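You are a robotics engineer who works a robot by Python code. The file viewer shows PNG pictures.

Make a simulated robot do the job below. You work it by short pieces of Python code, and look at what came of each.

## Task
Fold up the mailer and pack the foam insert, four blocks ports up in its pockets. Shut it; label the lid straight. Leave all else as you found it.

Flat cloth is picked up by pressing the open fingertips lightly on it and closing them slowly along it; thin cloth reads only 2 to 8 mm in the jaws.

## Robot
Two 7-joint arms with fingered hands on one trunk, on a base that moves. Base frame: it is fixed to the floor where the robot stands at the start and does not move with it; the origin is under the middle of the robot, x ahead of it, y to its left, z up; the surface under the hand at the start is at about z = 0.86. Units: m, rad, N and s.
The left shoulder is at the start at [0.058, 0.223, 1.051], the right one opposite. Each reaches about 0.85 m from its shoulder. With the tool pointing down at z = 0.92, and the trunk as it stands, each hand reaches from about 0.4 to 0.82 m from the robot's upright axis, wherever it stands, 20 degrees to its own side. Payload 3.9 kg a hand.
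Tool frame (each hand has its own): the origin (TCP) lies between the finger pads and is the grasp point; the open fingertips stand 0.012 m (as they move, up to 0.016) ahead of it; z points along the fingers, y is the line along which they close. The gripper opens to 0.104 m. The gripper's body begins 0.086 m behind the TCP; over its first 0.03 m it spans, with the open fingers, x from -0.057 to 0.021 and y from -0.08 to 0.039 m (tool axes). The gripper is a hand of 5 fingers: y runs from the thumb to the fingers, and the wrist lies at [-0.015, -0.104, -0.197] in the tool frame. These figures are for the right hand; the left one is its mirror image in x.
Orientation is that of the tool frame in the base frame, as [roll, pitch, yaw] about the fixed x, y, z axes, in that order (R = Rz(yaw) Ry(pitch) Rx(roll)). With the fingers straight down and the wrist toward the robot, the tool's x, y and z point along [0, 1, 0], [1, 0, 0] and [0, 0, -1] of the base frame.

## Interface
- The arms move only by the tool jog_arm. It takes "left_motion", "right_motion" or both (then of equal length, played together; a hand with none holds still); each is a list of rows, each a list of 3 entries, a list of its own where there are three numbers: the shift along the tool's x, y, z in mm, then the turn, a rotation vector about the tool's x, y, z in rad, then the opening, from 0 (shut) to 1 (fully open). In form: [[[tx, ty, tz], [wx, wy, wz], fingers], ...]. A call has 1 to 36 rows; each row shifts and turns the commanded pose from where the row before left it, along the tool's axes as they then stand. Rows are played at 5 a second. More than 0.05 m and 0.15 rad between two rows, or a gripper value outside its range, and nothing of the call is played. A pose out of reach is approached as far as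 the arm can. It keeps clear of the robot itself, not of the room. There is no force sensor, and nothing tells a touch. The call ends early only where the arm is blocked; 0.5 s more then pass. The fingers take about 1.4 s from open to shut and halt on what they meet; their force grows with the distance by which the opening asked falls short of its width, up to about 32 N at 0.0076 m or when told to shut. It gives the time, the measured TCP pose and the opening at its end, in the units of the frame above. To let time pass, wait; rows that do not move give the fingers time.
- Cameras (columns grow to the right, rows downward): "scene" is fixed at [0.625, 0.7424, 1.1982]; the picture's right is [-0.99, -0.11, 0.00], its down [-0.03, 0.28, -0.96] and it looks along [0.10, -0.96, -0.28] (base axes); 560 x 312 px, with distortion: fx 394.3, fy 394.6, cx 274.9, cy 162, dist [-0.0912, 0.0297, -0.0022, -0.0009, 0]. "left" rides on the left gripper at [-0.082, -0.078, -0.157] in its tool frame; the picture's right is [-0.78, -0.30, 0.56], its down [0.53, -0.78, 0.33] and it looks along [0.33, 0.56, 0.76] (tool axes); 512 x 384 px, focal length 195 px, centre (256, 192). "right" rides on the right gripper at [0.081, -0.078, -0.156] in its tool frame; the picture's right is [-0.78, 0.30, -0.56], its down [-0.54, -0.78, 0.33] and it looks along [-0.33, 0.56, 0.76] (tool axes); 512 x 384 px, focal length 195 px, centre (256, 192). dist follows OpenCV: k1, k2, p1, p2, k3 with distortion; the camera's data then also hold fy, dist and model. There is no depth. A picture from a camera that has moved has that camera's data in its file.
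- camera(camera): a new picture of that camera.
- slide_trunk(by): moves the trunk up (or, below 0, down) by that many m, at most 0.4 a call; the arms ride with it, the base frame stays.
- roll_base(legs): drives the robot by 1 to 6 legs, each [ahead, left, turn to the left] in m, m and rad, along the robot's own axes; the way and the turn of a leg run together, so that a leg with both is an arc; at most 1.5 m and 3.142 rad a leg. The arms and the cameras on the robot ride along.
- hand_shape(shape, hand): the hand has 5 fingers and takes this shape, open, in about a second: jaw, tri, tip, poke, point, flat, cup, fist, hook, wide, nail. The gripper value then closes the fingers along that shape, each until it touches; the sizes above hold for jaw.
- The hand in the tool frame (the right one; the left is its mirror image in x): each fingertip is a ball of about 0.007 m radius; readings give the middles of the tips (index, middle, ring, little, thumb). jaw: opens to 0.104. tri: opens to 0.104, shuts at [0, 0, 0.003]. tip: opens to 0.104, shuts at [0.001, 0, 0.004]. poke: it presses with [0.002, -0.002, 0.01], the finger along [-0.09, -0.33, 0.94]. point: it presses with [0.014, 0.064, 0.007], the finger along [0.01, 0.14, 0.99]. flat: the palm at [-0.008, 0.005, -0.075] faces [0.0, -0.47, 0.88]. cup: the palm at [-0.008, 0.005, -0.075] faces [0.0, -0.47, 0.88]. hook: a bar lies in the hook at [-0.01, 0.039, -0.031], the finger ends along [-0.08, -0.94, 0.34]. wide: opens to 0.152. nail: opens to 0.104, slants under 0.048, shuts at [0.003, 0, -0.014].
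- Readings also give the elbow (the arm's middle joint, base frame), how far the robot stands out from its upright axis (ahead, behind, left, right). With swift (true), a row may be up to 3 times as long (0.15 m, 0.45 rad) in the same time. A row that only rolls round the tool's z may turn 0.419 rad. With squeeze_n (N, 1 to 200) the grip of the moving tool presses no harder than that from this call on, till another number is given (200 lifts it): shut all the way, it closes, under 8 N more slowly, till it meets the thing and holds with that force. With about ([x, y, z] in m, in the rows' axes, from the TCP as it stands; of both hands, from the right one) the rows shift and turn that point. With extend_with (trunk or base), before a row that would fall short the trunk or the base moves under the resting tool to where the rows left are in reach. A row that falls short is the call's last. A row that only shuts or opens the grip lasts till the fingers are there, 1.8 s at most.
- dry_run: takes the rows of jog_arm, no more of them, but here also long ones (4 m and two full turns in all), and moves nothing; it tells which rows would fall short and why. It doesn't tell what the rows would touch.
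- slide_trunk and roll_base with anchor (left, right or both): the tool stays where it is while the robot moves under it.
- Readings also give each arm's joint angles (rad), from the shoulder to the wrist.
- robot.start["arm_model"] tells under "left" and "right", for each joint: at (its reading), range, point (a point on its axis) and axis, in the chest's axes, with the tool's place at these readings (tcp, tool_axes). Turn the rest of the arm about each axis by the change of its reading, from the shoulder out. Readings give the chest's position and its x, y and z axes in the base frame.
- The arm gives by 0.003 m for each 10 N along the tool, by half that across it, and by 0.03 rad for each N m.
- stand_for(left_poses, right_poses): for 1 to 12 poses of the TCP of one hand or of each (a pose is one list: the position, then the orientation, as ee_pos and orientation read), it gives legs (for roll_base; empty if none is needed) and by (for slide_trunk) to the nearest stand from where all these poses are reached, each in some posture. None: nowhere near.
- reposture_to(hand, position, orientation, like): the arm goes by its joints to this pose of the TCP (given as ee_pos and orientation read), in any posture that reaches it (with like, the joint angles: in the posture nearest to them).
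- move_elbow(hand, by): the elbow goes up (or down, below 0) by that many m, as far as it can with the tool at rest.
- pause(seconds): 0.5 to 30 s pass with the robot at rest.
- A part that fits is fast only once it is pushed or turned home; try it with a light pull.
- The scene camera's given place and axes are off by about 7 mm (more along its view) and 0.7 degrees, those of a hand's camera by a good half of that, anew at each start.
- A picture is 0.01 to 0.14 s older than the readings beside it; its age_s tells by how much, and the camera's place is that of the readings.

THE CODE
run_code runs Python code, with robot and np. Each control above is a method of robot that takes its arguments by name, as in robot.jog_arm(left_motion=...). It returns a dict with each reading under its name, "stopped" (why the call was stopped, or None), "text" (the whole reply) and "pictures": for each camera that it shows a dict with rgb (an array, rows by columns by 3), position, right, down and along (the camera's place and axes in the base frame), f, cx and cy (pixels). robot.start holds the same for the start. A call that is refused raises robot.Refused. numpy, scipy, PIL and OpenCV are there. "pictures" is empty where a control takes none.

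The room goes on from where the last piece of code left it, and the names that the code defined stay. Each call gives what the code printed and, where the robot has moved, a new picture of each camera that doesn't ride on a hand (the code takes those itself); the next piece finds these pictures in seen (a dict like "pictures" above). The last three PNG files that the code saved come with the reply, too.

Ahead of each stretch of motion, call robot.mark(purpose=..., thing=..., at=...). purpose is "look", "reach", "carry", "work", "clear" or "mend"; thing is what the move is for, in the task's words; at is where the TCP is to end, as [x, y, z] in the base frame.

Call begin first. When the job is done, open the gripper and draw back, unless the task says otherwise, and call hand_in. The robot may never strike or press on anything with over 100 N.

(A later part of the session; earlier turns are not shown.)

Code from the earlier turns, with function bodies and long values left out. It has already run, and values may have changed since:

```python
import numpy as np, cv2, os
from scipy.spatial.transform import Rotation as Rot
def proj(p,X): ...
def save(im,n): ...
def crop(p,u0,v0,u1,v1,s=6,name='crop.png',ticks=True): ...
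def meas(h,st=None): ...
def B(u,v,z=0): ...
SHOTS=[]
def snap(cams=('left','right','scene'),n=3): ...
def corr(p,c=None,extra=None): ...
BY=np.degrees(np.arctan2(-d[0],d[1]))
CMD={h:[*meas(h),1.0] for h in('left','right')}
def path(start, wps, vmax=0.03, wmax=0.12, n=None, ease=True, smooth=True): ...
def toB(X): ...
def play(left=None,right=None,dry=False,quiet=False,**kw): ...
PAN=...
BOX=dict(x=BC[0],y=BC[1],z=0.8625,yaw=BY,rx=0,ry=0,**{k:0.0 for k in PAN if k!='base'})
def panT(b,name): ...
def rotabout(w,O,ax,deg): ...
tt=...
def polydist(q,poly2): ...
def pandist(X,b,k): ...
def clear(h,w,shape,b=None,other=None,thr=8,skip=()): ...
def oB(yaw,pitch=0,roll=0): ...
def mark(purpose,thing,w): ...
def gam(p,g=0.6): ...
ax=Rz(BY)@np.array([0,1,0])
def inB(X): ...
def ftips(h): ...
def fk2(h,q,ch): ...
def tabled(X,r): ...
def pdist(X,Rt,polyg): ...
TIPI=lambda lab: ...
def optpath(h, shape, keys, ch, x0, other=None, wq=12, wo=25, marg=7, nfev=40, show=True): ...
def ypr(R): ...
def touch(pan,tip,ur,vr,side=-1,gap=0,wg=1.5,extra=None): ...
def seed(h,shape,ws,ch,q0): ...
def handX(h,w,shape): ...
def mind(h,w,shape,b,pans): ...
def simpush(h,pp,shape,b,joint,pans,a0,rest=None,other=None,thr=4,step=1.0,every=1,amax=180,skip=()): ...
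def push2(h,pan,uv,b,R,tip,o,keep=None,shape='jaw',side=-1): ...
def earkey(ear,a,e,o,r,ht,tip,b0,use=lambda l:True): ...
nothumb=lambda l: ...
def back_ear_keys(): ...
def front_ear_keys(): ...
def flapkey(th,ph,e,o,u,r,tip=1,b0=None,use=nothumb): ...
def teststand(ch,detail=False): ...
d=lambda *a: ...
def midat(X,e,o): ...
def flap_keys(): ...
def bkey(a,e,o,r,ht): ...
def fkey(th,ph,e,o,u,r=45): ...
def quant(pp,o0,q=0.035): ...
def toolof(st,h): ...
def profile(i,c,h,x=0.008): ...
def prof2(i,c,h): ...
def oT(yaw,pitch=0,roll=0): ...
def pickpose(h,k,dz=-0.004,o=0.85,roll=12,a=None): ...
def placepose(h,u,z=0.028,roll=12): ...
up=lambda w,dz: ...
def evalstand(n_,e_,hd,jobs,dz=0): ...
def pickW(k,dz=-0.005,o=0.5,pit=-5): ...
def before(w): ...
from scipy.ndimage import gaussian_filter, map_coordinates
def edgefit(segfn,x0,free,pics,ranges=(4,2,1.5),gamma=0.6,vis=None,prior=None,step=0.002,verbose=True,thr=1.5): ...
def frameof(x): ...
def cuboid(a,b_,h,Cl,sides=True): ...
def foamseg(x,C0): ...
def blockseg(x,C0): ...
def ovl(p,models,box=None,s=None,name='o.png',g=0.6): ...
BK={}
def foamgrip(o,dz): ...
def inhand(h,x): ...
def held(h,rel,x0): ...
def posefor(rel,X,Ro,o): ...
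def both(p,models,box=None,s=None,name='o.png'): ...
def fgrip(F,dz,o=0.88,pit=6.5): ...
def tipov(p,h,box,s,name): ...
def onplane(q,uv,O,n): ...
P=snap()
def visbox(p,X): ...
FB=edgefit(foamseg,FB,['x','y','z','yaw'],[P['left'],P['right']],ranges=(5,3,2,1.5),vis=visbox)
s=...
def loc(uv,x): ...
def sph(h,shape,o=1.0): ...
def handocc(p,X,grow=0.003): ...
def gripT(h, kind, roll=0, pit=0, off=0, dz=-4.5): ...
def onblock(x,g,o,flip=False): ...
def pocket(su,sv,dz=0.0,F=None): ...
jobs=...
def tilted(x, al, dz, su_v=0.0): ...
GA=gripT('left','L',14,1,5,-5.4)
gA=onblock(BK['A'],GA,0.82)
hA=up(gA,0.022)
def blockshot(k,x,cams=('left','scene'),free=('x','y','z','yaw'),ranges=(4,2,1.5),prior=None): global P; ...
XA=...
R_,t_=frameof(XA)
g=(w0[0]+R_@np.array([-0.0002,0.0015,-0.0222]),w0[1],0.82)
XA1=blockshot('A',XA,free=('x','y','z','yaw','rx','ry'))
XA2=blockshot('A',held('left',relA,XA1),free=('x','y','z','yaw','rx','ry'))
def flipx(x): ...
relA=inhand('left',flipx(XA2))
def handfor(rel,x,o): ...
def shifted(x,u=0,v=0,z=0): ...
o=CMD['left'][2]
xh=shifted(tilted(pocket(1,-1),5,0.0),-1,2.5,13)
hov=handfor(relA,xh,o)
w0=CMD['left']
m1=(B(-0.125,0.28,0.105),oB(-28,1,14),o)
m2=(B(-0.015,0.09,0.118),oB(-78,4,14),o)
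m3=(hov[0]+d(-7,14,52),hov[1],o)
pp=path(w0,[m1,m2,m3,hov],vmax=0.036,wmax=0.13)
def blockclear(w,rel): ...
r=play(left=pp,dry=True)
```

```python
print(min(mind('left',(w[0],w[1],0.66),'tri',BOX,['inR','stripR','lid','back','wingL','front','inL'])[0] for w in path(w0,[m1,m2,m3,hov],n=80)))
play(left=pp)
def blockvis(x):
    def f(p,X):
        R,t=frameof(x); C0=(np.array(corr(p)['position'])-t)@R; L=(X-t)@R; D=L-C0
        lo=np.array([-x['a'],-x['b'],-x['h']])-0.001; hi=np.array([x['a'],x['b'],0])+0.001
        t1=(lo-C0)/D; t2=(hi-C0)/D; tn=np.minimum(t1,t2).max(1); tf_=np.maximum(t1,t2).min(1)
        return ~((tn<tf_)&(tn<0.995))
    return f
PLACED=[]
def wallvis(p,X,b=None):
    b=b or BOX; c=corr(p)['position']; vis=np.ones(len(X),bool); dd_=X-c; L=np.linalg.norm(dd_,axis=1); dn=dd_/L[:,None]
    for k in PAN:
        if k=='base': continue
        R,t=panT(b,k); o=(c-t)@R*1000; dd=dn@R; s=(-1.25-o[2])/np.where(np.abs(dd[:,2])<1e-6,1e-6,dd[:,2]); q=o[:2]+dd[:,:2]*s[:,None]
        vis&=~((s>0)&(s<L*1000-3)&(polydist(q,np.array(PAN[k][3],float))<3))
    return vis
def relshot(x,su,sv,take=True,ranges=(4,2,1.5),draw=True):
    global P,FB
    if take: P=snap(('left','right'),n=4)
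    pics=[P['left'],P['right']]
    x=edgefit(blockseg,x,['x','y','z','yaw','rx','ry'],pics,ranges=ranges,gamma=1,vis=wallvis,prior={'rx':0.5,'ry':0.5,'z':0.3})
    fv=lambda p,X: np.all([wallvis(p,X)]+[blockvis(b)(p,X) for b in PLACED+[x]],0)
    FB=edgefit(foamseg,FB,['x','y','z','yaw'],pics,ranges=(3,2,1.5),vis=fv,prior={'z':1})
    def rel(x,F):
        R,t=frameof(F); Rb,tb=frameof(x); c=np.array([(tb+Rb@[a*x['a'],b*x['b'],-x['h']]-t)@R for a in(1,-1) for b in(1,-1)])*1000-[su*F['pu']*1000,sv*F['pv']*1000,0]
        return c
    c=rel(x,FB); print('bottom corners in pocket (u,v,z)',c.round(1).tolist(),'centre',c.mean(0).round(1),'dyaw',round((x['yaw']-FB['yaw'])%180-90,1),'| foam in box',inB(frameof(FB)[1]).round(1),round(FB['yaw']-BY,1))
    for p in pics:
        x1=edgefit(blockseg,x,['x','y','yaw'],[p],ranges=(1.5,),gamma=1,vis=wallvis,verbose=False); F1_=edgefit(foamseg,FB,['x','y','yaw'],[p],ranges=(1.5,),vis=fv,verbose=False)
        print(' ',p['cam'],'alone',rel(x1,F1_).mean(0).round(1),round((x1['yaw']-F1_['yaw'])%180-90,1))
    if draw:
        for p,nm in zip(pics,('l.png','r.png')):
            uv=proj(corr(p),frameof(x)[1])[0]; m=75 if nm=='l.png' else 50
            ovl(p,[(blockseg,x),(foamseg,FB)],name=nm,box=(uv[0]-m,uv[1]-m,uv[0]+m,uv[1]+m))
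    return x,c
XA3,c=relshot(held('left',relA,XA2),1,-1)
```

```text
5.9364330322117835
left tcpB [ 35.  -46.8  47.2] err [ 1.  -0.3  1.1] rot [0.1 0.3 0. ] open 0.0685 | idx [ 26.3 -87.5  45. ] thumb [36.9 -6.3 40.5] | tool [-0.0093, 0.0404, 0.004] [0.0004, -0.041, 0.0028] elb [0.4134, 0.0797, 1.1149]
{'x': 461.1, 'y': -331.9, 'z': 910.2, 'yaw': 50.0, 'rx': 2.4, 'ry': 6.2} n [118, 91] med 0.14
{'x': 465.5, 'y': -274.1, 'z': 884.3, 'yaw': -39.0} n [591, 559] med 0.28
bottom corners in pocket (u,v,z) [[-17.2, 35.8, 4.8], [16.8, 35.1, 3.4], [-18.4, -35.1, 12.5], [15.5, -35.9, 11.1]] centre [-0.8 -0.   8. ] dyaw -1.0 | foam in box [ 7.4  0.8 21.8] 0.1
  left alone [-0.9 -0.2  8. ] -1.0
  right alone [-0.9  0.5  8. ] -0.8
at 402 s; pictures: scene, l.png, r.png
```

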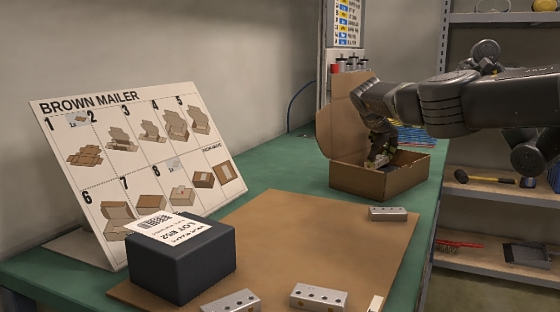

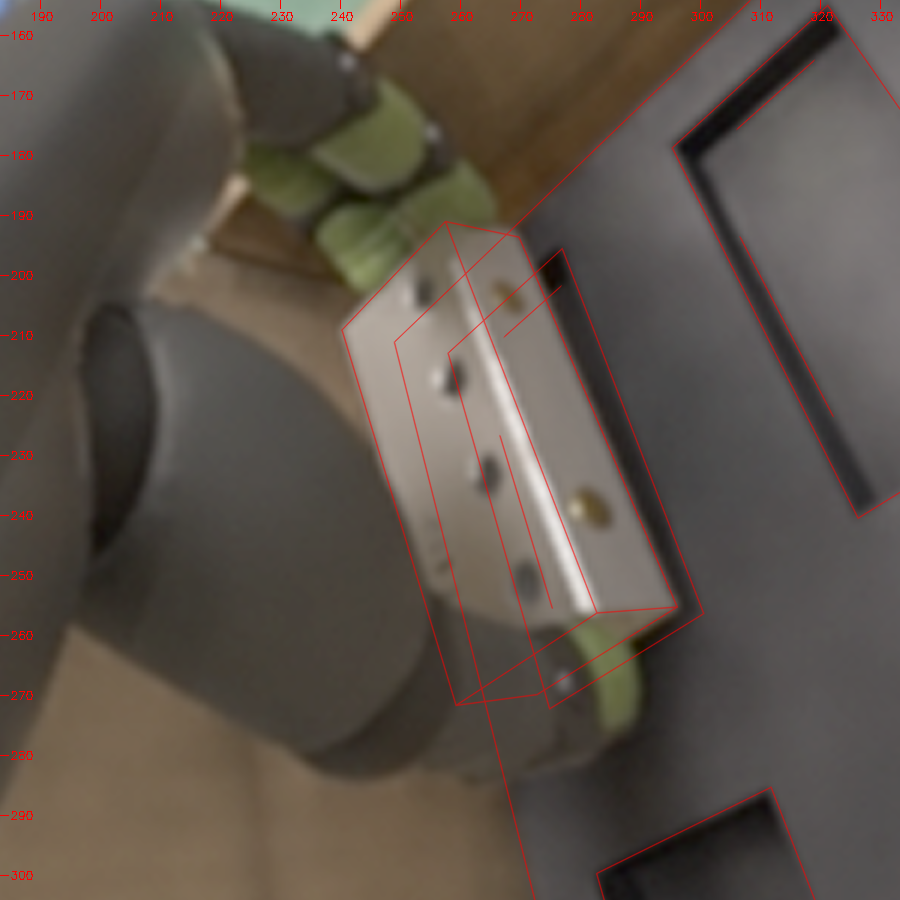

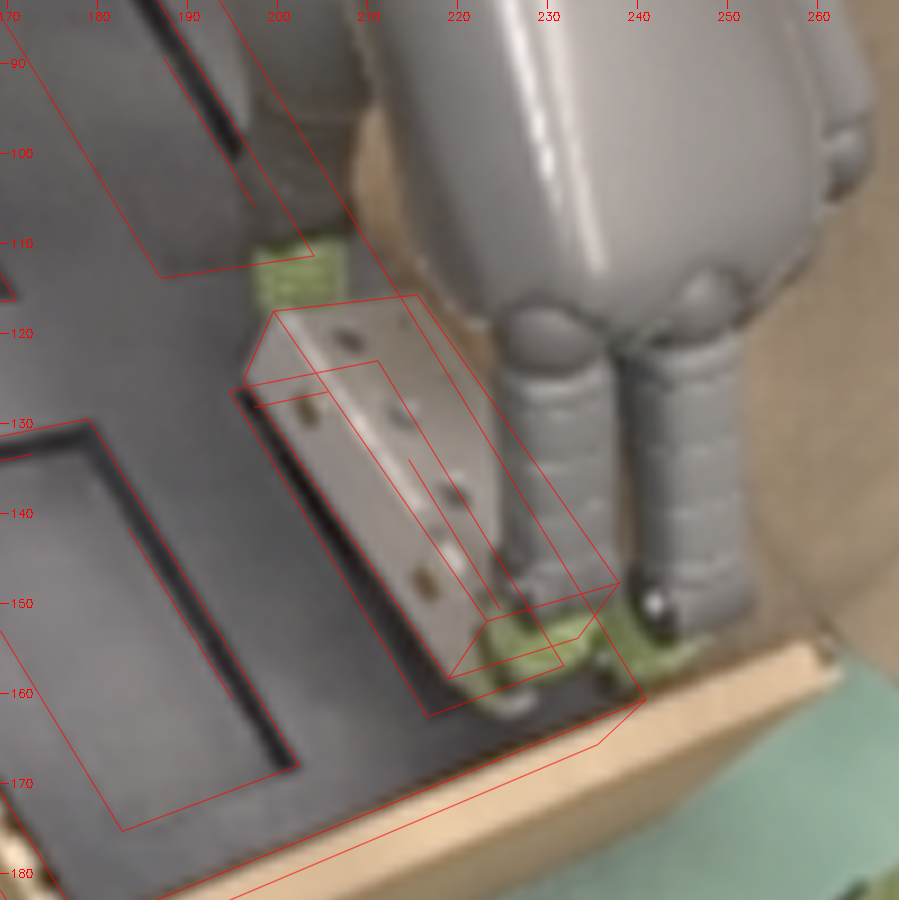

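```python
def moveblock(w,x,du=0,dv=0,dz=0,dyaw=0,dtilt=0,droll=0,about=None):
    R,t=frameof(x); O=t+R@[0,0,-x['h']] if about is None else about
    w=rotabout(w,O,[0,0,1],dyaw); w=rotabout(w,O,R[:,1],dtilt); w=rotabout(w,O,R[:,0],droll)
    return (w[0]+d(du,dv,dz),w[1],w[2])
w0=CMD['left']; relA=inhand('left',XA3)
a=moveblock(w0,XA3,0.8,-0.4,-2.0,0.95,0,-0.8); b=(a[0]+d(0,0,-5.2),a[1],a[2])
play(left=[a,up(a,-0.0026),b])
XA4,c=relshot(held('left',relA,XA3),1,-1,ranges=(3,2,1.5))
```

```text
left tcpB [ 35.2 -47.2  40. ] err [ 0.6 -0.2  1.2] rot [ 0.1  0.2 -0.3] open 0.0667 | idx [ 28.3 -89.1  37.9] thumb [36.6 -6.6 33.4] | tool [-0.0081, 0.0415, 0.0042] [0.0004, -0.041, 0.0028] elb [0.4142, 0.0804, 1.1086]
{'x': 461.3, 'y': -333.2, 'z': 903.0, 'yaw': 49.8, 'rx': 0.8, 'ry': 6.5} n [118, 80] med 0.18
{'x': 465.9, 'y': -274.4, 'z': 883.9, 'yaw': -39.1} n [581, 538] med 0.22
bottom corners in pocket (u,v,z) [[-16.2, 34.9, -2.5], [17.8, 34.2, -3.0], [-17.5, -36.0, 5.6], [16.5, -36.7, 5.1]] centre [ 0.2 -0.9  1.3] dyaw -1.1 | foam in box [ 7.9  0.8 21.4] -0.0
  left alone [ 0.1 -1.1  1.3] -1.0
  right alone [ 0.5 -0.1  1.3] -1.3
at 403 s; pictures: scene, l.png, r.png
```

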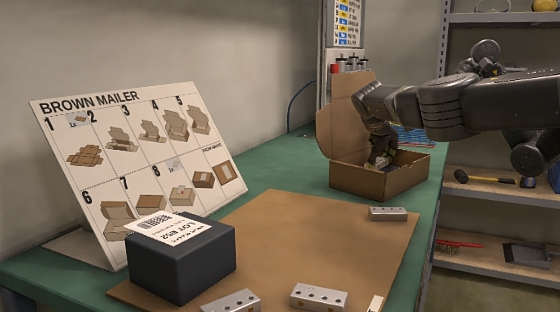

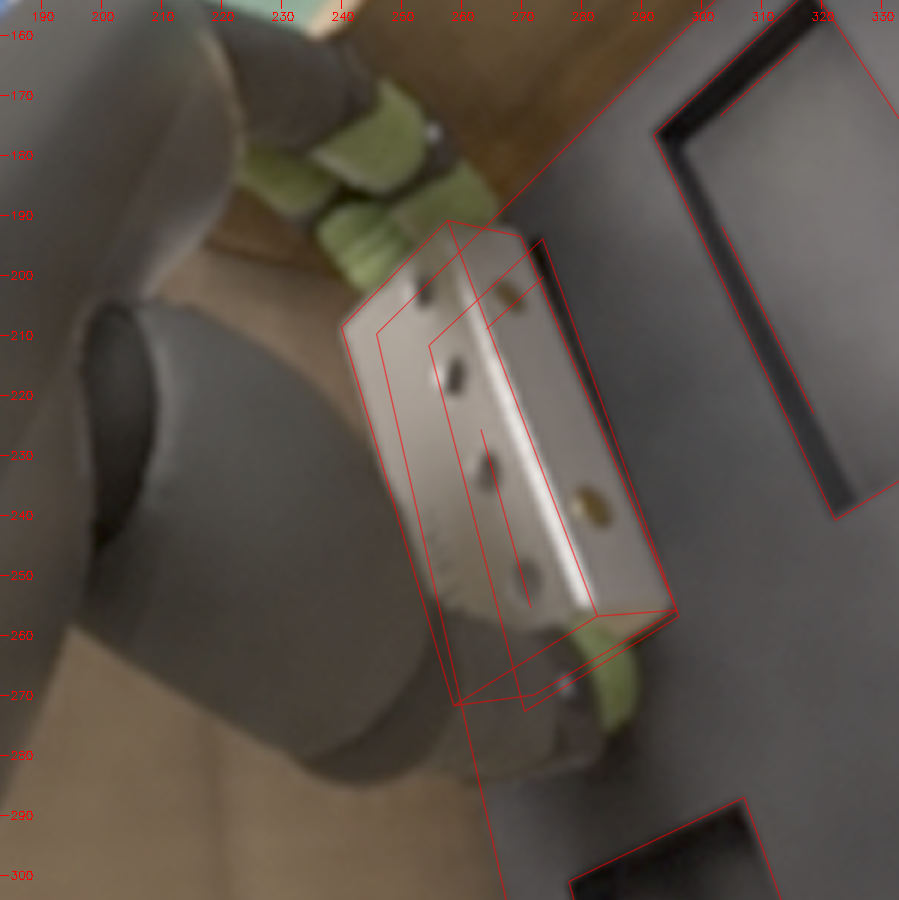

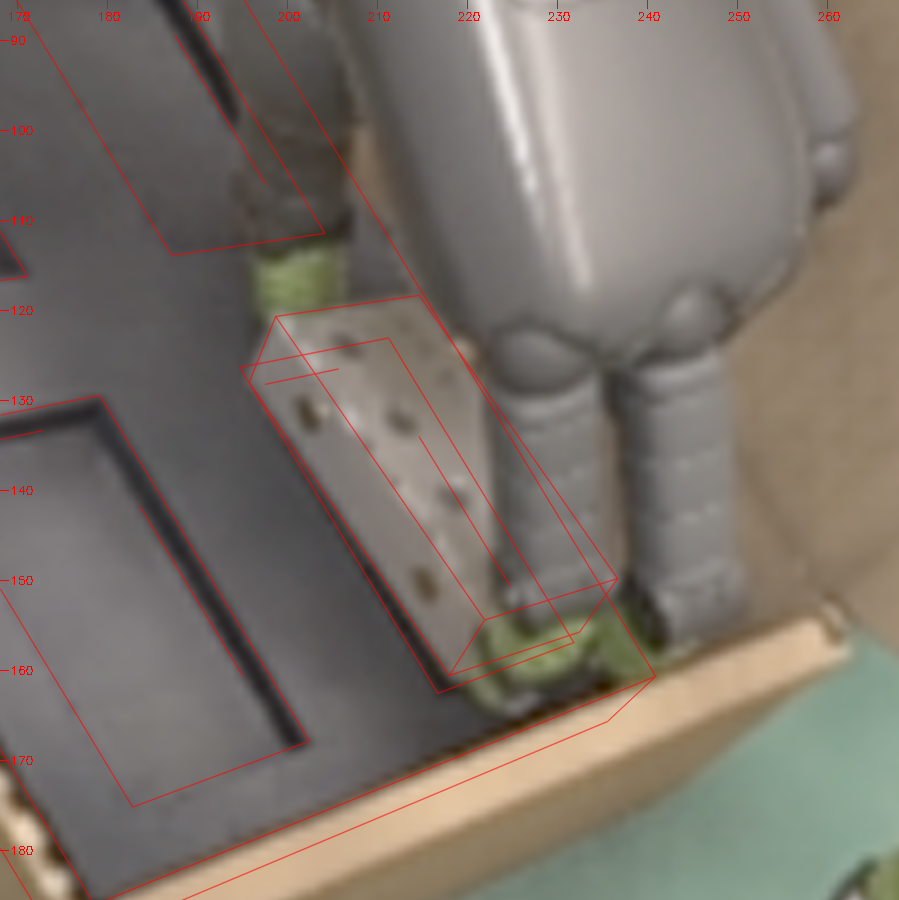

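```python
w0=CMD['left']; relA=inhand('left',XA4); R_,t_=frameof(XA4); E=t_+R_@[0.0357,0,-0.018]
pp=[moveblock(w0,XA4,-0.4*s1,3.2*s1,-0.6*s2,0.8*s1,-5.6*s2,0,about=E) for s1,s2 in((0.5,0.1),(1,0.35),(1,0.7),(1,1))]
print([round(mind('left',(w[0],w[1],0.66),'tri',BOX,['inR','stripR'])[0],1) for w in pp])
play(left=pp)
XA5,c=relshot(held('left',relA,XA4),1,-1,ranges=(3,2,1.5))
```

```text
[np.float64(5.9), np.float64(6.1), np.float64(3.9), np.float64(1.9)]
left tcpB [ 34.1 -45.2  38. ] err [-0.4  0.5  3.1] rot [0.1 0.1 0.1] open 0.0682 | idx [ 28.  -86.8  31.8] thumb [35.2 -5.3 35.8] | tool [-0.0081, 0.0415, 0.0042] [0.0009, -0.0399, 0.0025] elb [0.41, 0.0728, 1.1202]
{'x': 461.9, 'y': -331.7, 'z': 899.2, 'yaw': 51.9, 'rx': -1.3, 'ry': -0.1} n [113, 79] med 0.16
{'x': 466.3, 'y': -272.0, 'z': 883.5, 'yaw': -38.6} n [558, 578] med 0.21
bottom corners in pocket (u,v,z) [[-16.1, 35.7, -2.6], [17.9, 36.0, -1.8], [-15.5, -35.7, -2.8], [18.5, -35.4, -2.0]] centre [ 1.2  0.2 -2.3] dyaw 0.5 | foam in box [ 6.7  3.  21. ] 0.4
  left alone [ 1.2 -0.2 -2.3] 0.3
  right alone [ 1.5  1.2 -2.3] 1.3
at 405 s; pictures: scene, l.png, r.png
```

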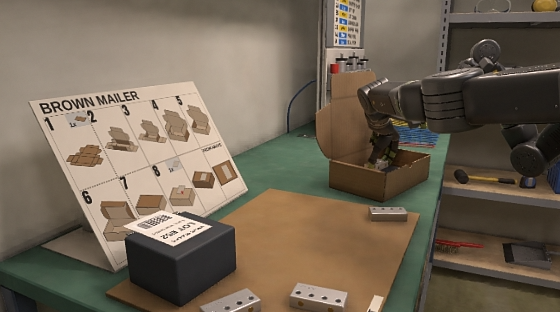

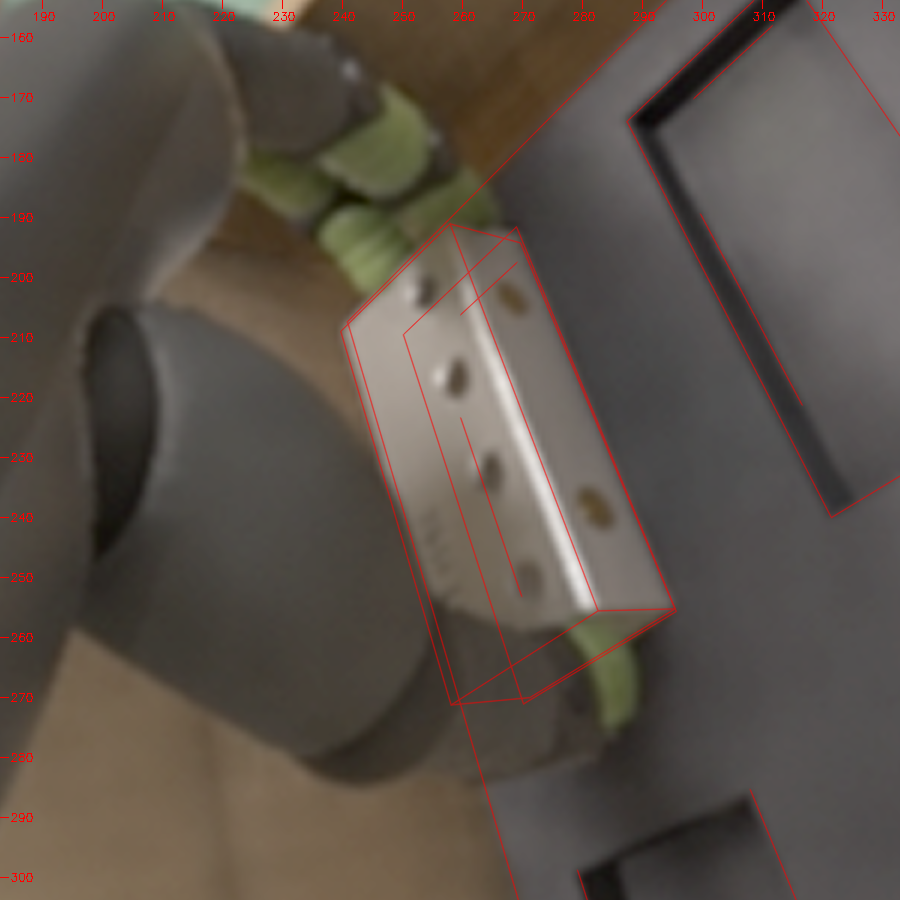

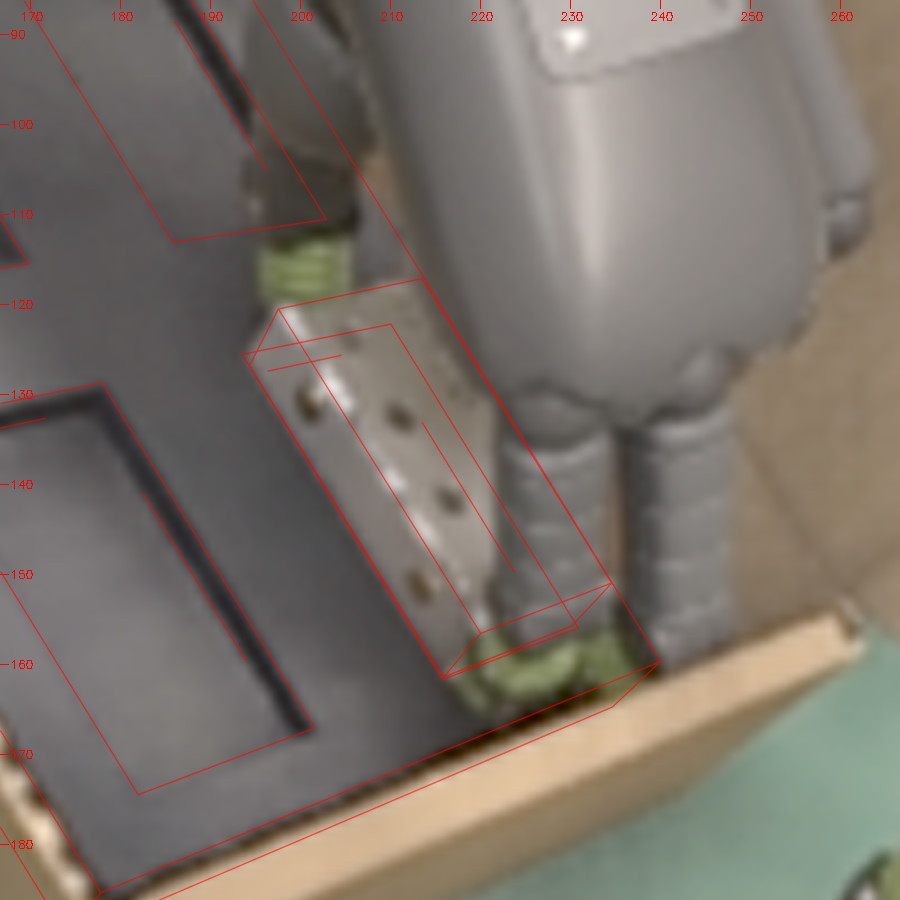

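```python
def camrel(S,x,su,sv,F):
    p=S['left']; fv=lambda p,X: np.all([wallvis(p,X)]+[blockvis(b)(p,X) for b in PLACED+[x]],0)
    F1_=edgefit(foamseg,F,['x','y','z','yaw','rx','ry'],[p],ranges=(3,2,1.5),vis=fv,prior={'rx':3,'ry':3})
    R,t=frameof(F1_); Rb,tb=frameof(x)
    c=np.array([(tb+Rb@[a*x['a'],b*x['b'],-x['h']]-t)@R for a in(1,-1) for b in(1,-1)])*1000-[su*F['pu']*1000,sv*F['pv']*1000,0]
    return c
def heldst(st,rel,x0):
    p,R=meas('left',st); Ro=R@rel[0]; t=p+R@rel[1]; a=Rot.from_matrix(Ro).as_euler('ZYX',degrees=True)
    x=dict(x0); x.update(x=t[0],y=t[1],z=t[2],yaw=a[0],ry=a[1],rx=a[2]); return x
def relst(st,x): p,R=meas('left',st); Rx_,t=frameof(x); return R.T@Rx_,R.T@(t-p)
rel3=relst(SHOTS[-3]['left']['st'],XA3); rel2=relst(SHOTS[-4]['left']['st'],flipx(XA2))
for S in SHOTS[-3:]:
    for rl in (rel2,rel3):
        x=heldst(S['left']['st'],rl,XA3); print(camrel(S,x,1,-1,FB).round(1).tolist())
ims=[crop(gam(S['left'],0.7),235,180,315,280,5.5,None) for S in SHOTS[-3:]]; save(np.hstack(ims),'l.png')
ims=[crop(gam(S['right'],0.7),185,110,245,175,7.3,None) for S in SHOTS[-3:]]; save(np.hstack(ims),'r.png')
```

```text
{'x': 465.6, 'y': -273.7, 'z': 884.5, 'yaw': -39.1, 'rx': -0.3, 'ry': -0.5} n [591] med 0.22
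[[-16.4, 36.8, 5.4], [17.6, 36.8, 4.9], [-16.4, -34.3, 11.3], [17.6, -34.3, 10.8]]
{'x': 465.6, 'y': -273.7, 'z': 884.5, 'yaw': -39.1, 'rx': -0.3, 'ry': -0.5} n [589] med 0.21
[[-17.0, 35.4, 4.5], [17.0, 34.8, 2.8], [-18.1, -35.6, 11.8], [15.9, -36.3, 10.1]]
{'x': 466.1, 'y': -274.1, 'z': 884.0, 'yaw': -39.1, 'rx': -0.3, 'ry': -0.4} n [578] med 0.22
[[-17.1, 36.4, -1.5], [16.9, 36.9, -1.4], [-16.0, -34.7, 4.4], [17.9, -34.2, 4.5]]
{'x': 466.0, 'y': -274.2, 'z': 884.0, 'yaw': -39.1, 'rx': -0.3, 'ry': -0.4} n [568] med 0.22
[[-17.6, 35.1, -2.4], [16.4, 34.9, -3.5], [-17.8, -35.9, 5.0], [16.2, -36.1, 3.8]]
{'x': 466.4, 'y': -271.8, 'z': 883.6, 'yaw': -38.5, 'rx': -0.0, 'ry': -0.2} n [555] med 0.18
[[-17.6, 37.7, 0.5], [16.4, 38.4, 1.0], [-16.1, -33.7, -0.2], [17.9, -32.9, 0.2]]
{'x': 466.4, 'y': -271.8, 'z': 883.6, 'yaw': -38.6, 'rx': 0.0, 'ry': -0.2} n [520] med 0.21
[[-18.1, 36.5, -0.4], [15.9, 36.7, -1.3], [-17.7, -34.9, 0.3], [16.3, -34.7, -0.6]]
at 405 s; pictures: l.png, r.png
```

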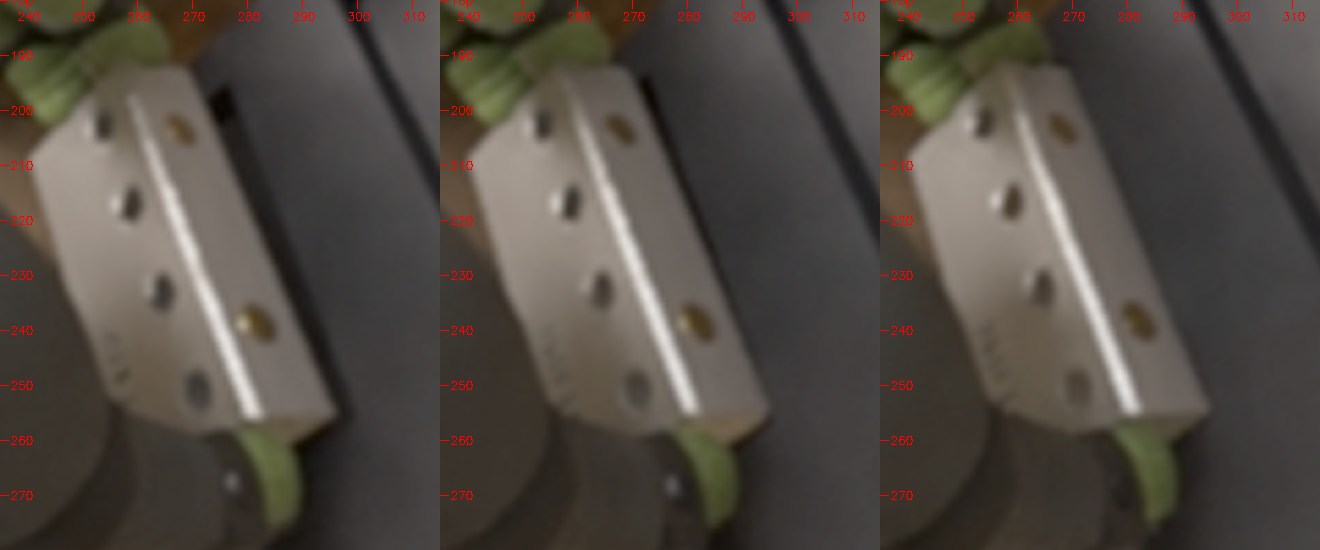

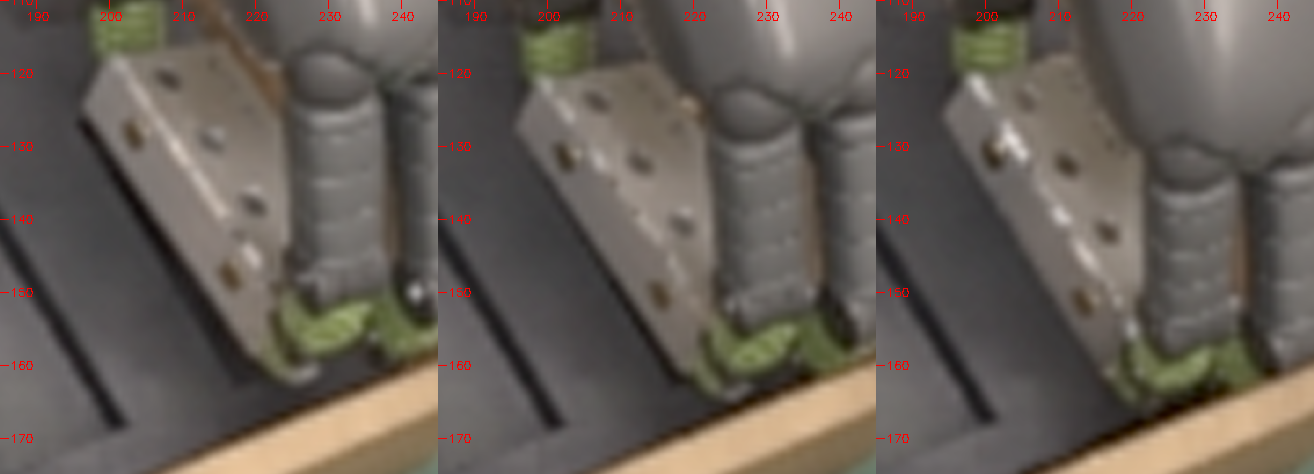

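```python
import matplotlib; matplotlib.use('Agg'); import matplotlib.pyplot as plt
a=np.array([269.8,193.5]); b=np.array([296.2,255.3]); tt=(b-a)/np.linalg.norm(b-a); nn=np.array([tt[1],-tt[0]]); s=np.arange(-16,8,0.2)
fig,ax=plt.subplots(2,2,figsize=(13,9))
for k,f in enumerate((0.06,0.3,0.52,0.9)):
    for S,cl in zip(SHOTS[-3:],'rgb'):
        im=S['left']['rgb'].astype(float).mean(2); G=0
        for j in(-2,-1,0,1,2):
            pts=a+(b-a)*f+tt*j+nn*s[:,None]; G=G+map_coordinates(im,[pts[:,1],pts[:,0]],order=3)/5
        ax.flat[k].plot(s,G,cl)
    ax.flat[k].grid(); ax.flat[k].set_title(str(f)); ax.flat[k].set_xticks(range(-16,8,2))
plt.tight_layout(); plt.savefig('p.png'); plt.close()
print([ (S['left']['st']['left_ee_pos'],S['left']['st']['left_joint angles'],S['left']['st']['chest position']) for S in SHOTS[-3:]])
```

```text
Traceback (most recent call last):
  File "code220", line 1, in <module>
    import matplotlib; matplotlib.use('Agg'); import matplotlib.pyplot as plt
    ^^^^^^^^^^^^^^^^^
ModuleNotFoundError: No module named 'matplotlib'
at 405 s; pictures: none, as the robot has not moved
```

```python
a=np.array([269.8,193.5]); b=np.array([296.2,255.3]); tt=(b-a)/np.linalg.norm(b-a); nn=np.array([tt[1],-tt[0]]); s=np.arange(-3,6.1,0.5)
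print('     ',s)
for k,f in enumerate((0.06,0.3,0.52,0.9)):
    for S,cl in zip(SHOTS[-3:],'123'):
        im=S['left']['rgb'].astype(float).mean(2); G=0
        for j in(-2,-1,0,1,2):
            pts=a+(b-a)*f+tt*j+nn*s[:,None]; G=G+map_coordinates(im,[pts[:,1],pts[:,0]],order=3)/5
        print(f,cl,G.round().astype(int).tolist())
for S in SHOTS[-3:]:
    im=S['left']['rgb'].astype(float); wgt=np.clip(im[...,0]-im[...,2]-22,0,None); out=[]
    for cx,cy in((267.5,203.5),(281.5,239)):
        Y,X=np.mgrid[int(cy)-6:int(cy)+7,int(cx)-5:int(cx)+7]; w_=wgt[Y,X]; out.append(((X*w_).sum()/w_.sum(),(Y*w_).sum()/w_.sum()))
    print(np.round(out,2).tolist(),S['left']['st']['left_ee_pos'],S['left']['st']['left_joint angles'],S['left']['st']['chest position'])
```

```text
[-3.  -2.5 -2.  -1.5 -1.  -0.5  0.   0.5  1.   1.5  2.   2.5  3.   3.5
  4.   4.5  5.   5.5  6. ]
0.06 1 [72, 72, 72, 70, 64, 53, 40, 28, 19, 16, 15, 15, 15, 14, 14, 14, 16, 19, 22]
0.06 2 [60, 61, 60, 58, 52, 42, 28, 15, 6, 3, 5, 9, 14, 18, 20, 21, 21, 21, 22]
0.06 3 [56, 54, 52, 49, 44, 37, 30, 26, 24, 25, 25, 25, 25, 26, 26, 26, 26, 26, 26]
0.3 1 [78, 78, 77, 73, 66, 54, 39, 25, 17, 14, 14, 15, 15, 15, 16, 18, 21, 24, 26]
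0.3 2 [66, 66, 64, 61, 54, 42, 29, 17, 12, 14, 19, 23, 25, 27, 27, 27, 27, 28, 28]
0.3 3 [61, 60, 57, 54, 48, 39, 31, 26, 25, 26, 27, 27, 28, 28, 28, 29, 29, 29, 29]
0.52 1 [77, 77, 76, 73, 65, 52, 37, 23, 14, 11, 11, 12, 12, 13, 16, 21, 25, 28, 29]
0.52 2 [65, 65, 64, 60, 52, 40, 27, 17, 15, 19, 23, 25, 26, 26, 26, 26, 26, 27, 27]
0.52 3 [61, 60, 58, 54, 47, 38, 31, 28, 27, 28, 29, 29, 29, 29, 29, 29, 29, 29, 29]
0.9 1 [73, 74, 72, 69, 61, 49, 35, 22, 14, 12, 12, 14, 17, 22, 27, 31, 33, 33, 33]
0.9 2 [64, 62, 59, 53, 46, 38, 33, 31, 31, 32, 33, 33, 32, 32, 32, 32, 32, 32, 32]
0.9 3 [65, 63, 59, 54, 45, 36, 30, 28, 29, 30, 30, 31, 31, 31, 31, 31, 31, 31, 31]
[[267.1, 203.5], [280.43, 238.61]] [0.457, -0.3285, 0.9097] [1.398, -0.253, -1.421, 0.621, 1.859, -0.941, -1.236] [0.0495, 0.1146, 1.1761]
[[267.44, 203.44], [280.74, 238.63]] [0.4569, -0.3289, 0.9025] [1.384, -0.244, -1.433, 0.649, 1.838, -0.906, -1.216] [0.0494, 0.1144, 1.1761]
[[267.9, 203.54], [281.57, 238.28]] [0.4573, -0.3267, 0.9005] [1.417, -0.278, -1.491, 0.635, 1.778, -0.922, -1.133] [0.0492, 0.1149, 1.1761]
at 405 s; pictures: none, as the robot has not moved
```

```python
w0=CMD['left']
play(left=[(w0[0]+d(0.2,-0.2,-1.6),w0[1],w0[2]),(w0[0]+d(0.2,-0.2,-3.2),w0[1],w0[2])])
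P=snap(('left','right'),n=4)
x=heldst(P['left']['st'],rel3,XA3); print(camrel(P,x,1,-1,FB).round(1).tolist())
ims=[crop(gam(S['left'],0.7),235,180,315,280,7,None) for S in SHOTS[-2:]]; save(np.hstack(ims),'l.png')
ims=[crop(gam(S['right'],0.7),185,110,255,175,9,None) for S in SHOTS[-2:]]; save(np.hstack(ims),'r.png')
```

```text
left tcpB [ 34.8 -46.8  35.3] err [-0.  -0.9  3.6] rot [-0.4  0.6  0. ] open 0.066 | idx [ 28.5 -88.4  29.6] thumb [35.2 -5.4 32.1] | tool [-0.0081, 0.0415, 0.0042] [0.0001, -0.0414, 0.0028] elb [0.4114, 0.0753, 1.1196]
{'x': 466.0, 'y': -270.5, 'z': 883.6, 'yaw': -38.5, 'rx': -0.0, 'ry': -0.1} n [557] med 0.17
[[-16.4, 34.0, -3.6], [17.6, 34.0, -4.4], [-16.2, -37.4, -2.0], [17.8, -37.4, -2.9]]
at 406 s; pictures: scene, l.png, r.png
```

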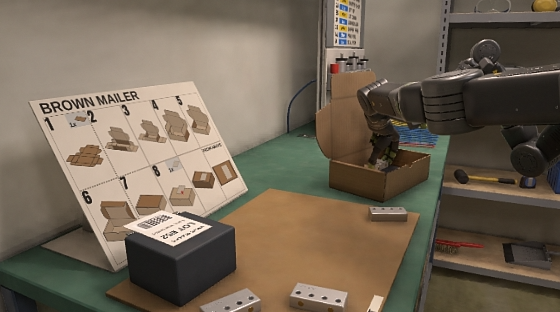

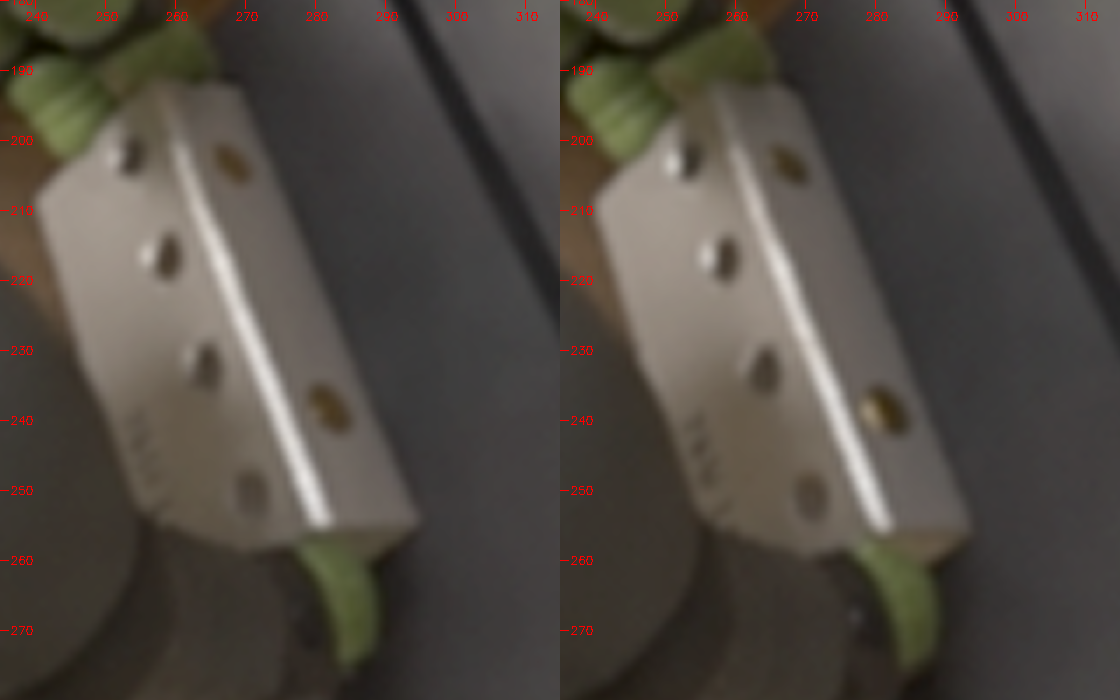

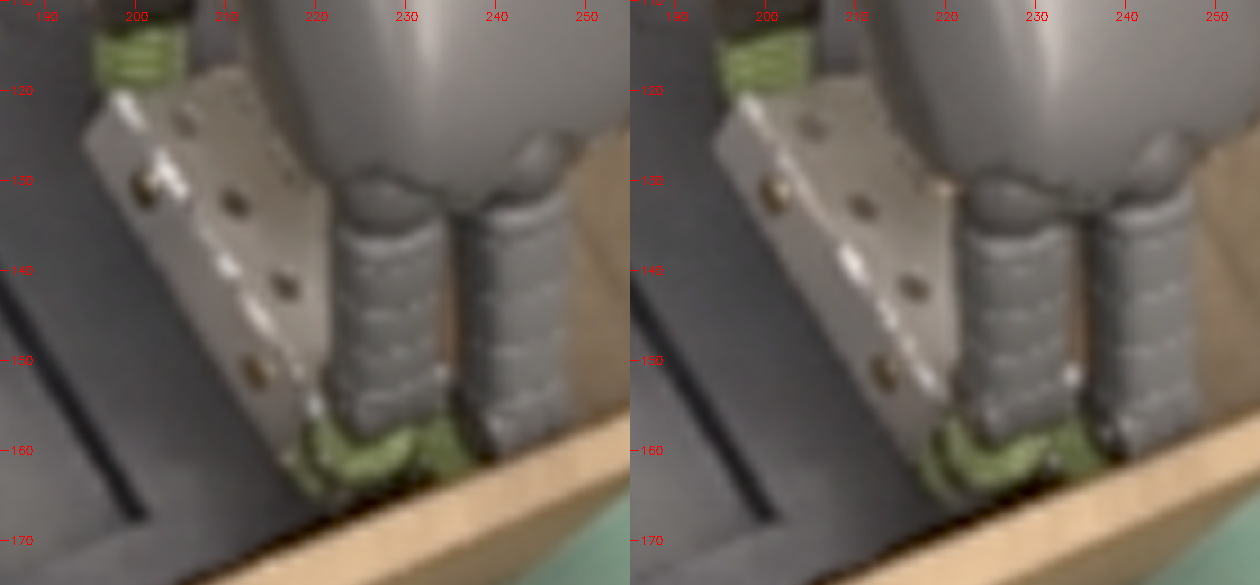

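```python
w0=CMD['left']
a=(w0[0]+d(0,0.8,0.5),w0[1],0.70); b=(w0[0]+d(0,2.5,1.0),w0[1],0.745)
e1=(b[0]+d(-1,1.5,16),w0[1],0.745); e2=(b[0]+d(-14,28,72),oB(-84,2,10),0.745)
mark('clear','block A',e2)
pp=path(b,[e1,e2],vmax=0.024)
print([round(float(mind('left',w,'tri',BOX,['inR','stripR','lid','back'])[0]),1) for w in [a,b]+pp])
play(left=[a,b,b]+pp)
P=snap(('left','right'),n=4)
XAp,c=relshot(pocket(1,-1),1,-1,take=False,ranges=(3,2,1.5))
```

```text
[0.8, 0.7, 3.0, 8.6, 12.2, 16.3, 19.2]
left tcpB [ 20.2 -14.5 106.3] err [-0.6  0.8  1.6] rot [ 0.  -0.1 -0.3] open 0.0755 | idx [ 17.6 -61.2 101.8] thumb [ 15.9  31.3 101.7] | tool [-0.0079, 0.046, 0.0047] [-0.0005, -0.0462, 0.003] elb [0.4455, 0.1081, 1.1513]
{'x': 459.4, 'y': -330.6, 'z': 892.8, 'yaw': 50.7, 'rx': -1.5, 'ry': 0.9} n [120, 157] med 0.13
{'x': 464.9, 'y': -272.9, 'z': 884.2, 'yaw': -38.7} n [739, 662] med 0.24
bottom corners in pocket (u,v,z) [[-17.3, 36.7, -10.4], [16.7, 36.4, -9.5], [-18.1, -34.7, -9.3], [15.9, -35.0, -8.4]] centre [-0.7  0.8 -9.4] dyaw -0.6 | foam in box [ 6.1  1.4 21.7] 0.4
  left alone [-0.8  1.1 -9.4] -0.5
  right alone [-0.5  0.7 -9.4] -0.7
at 408 s; pictures: scene, l.png, r.png
```

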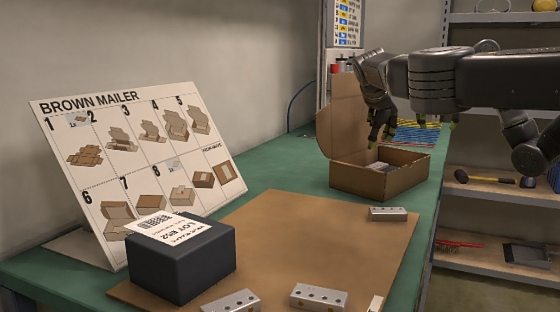

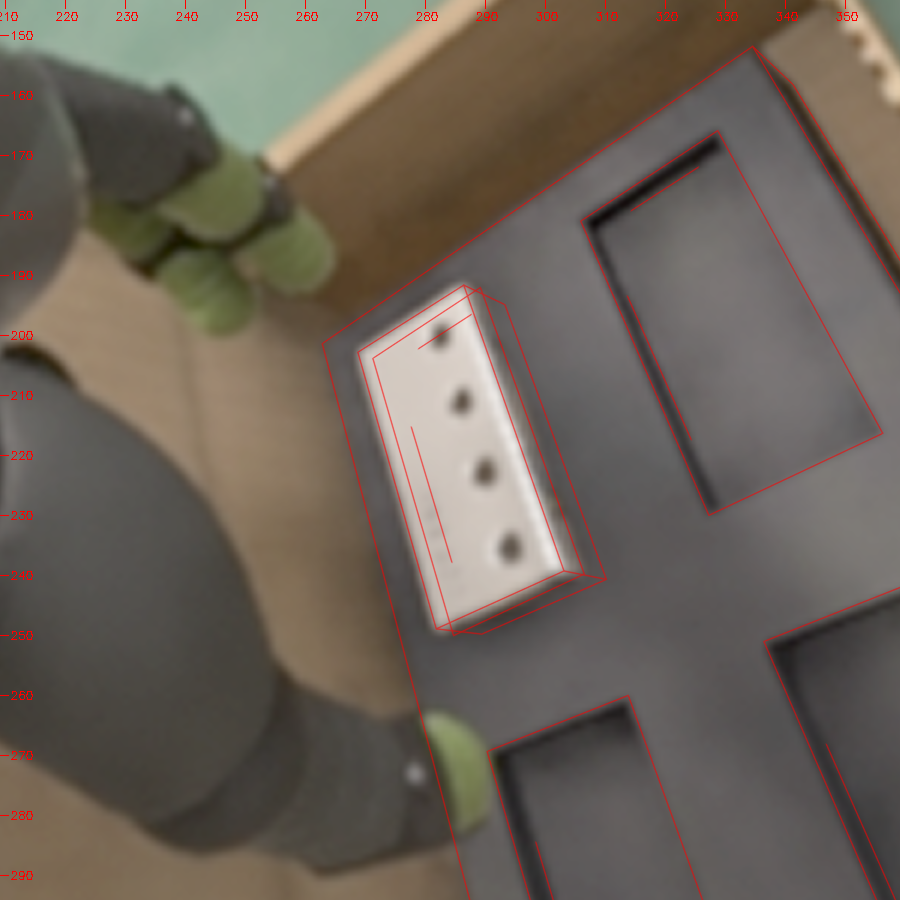

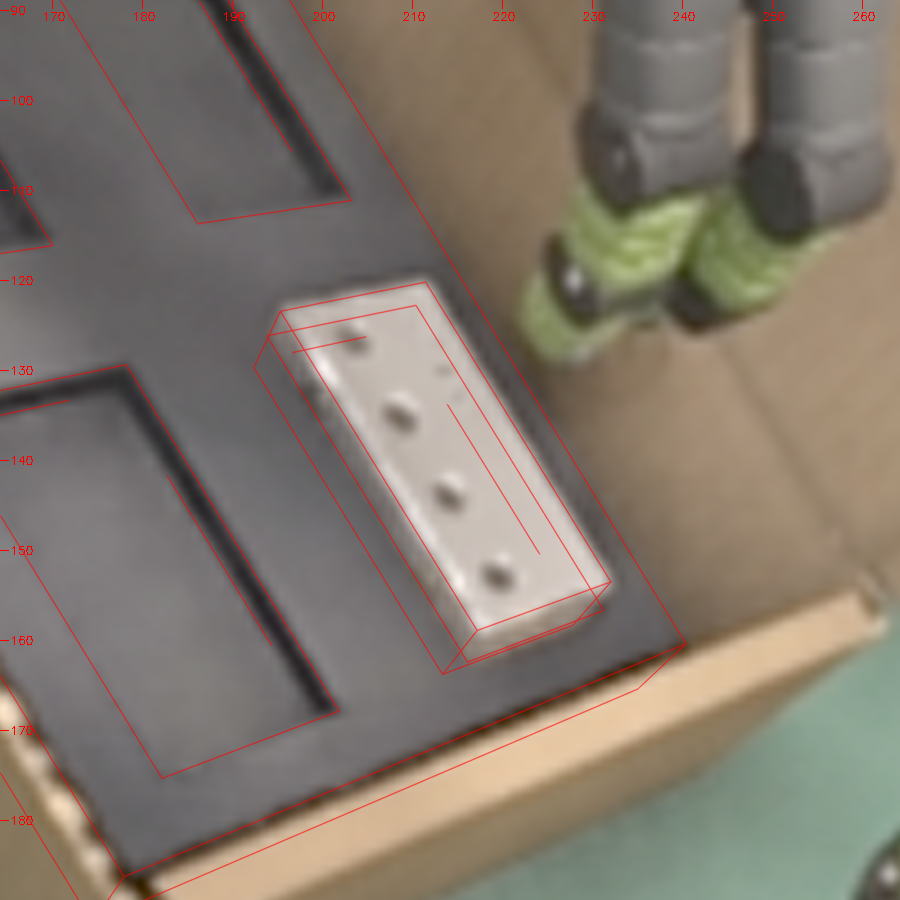

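```python
PLACED.append(XAp); FB['pd']=0.009; FB['full']={(1,-1)}
GB=gripT('left','W',0,0.5,0,-5.0)
gB=onblock(BK['B'],GB,0.5,True); hB=up(gB,0.022)
w0=CMD['left']
m1=(B(-0.03,0.085,0.112),oB(-68,1,5),0.62); m2=(hB[0]+d(12,-10,50),gB[1],0.5)
pp=quant(path(w0,[m1,m2,hB],vmax=0.04),w0[2],0.03)
for w in pp: print((toB(w[0])*1000).round(),round(w[2],2),clear('left',w,'tri',thr=25))
r=play(left=pp,dry=True)
if 'every row is in reach' in r['text'] and min(mind('left',w,'tri',BOX,['sideL','stripL','front','wingL','lid'])[0] for w in pp)>12:
    mark('reach','block B',gB)
    play(left=pp)
    XB=blockshot('B',BK['B'])
    ovl(P['left'],[(blockseg,XB)],name='l.png',box=(200,140,360,300)); ovl(P['scene'],[(blockseg,XB)],name='s.png',box=(340,160,440,240));
```

```text
[ 17.  -5. 106.] 0.74 ['lid:lit 23']
[  5.  25. 110.] 0.7 []
[-12.  58. 112.] 0.66 []
[-33.  89. 112.] 0.62 []
[-60. 120. 110.] 0.59 []
[-88. 153. 106.] 0.55 []
[-112.  180.  100.] 0.55 []
[-127.  195.   89.] 0.5 []
[-135.  201.   57.] 0.5 []
[-136.  202.   43.] 0.5 []
10 rows: ['every row is in reach']
left tcpB [-137.   204.2   45.4] err [-0.7  1.9  2.1] rot [ 0.  -0.1 -0.2] open 0.051 | idx [-122.   174.3   42.2] thumb [-160.5  228.5   42.1] | tool [-0.0092, 0.0321, 0.0035] [-0.0009, -0.0338, 0.003] elb [0.4995, 0.3814, 1.1592]
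{'x': 480.8, 'y': -27.4, 'z': 884.8, 'yaw': 3.9} n [107, 148] med 0.21
tips in block [[-8.6, -29.9, 19.8], [9.2, -30.3, 19.2], [0.2, 35.9, 19.8]]
at 411 s; pictures: scene, l.png, s.png
```

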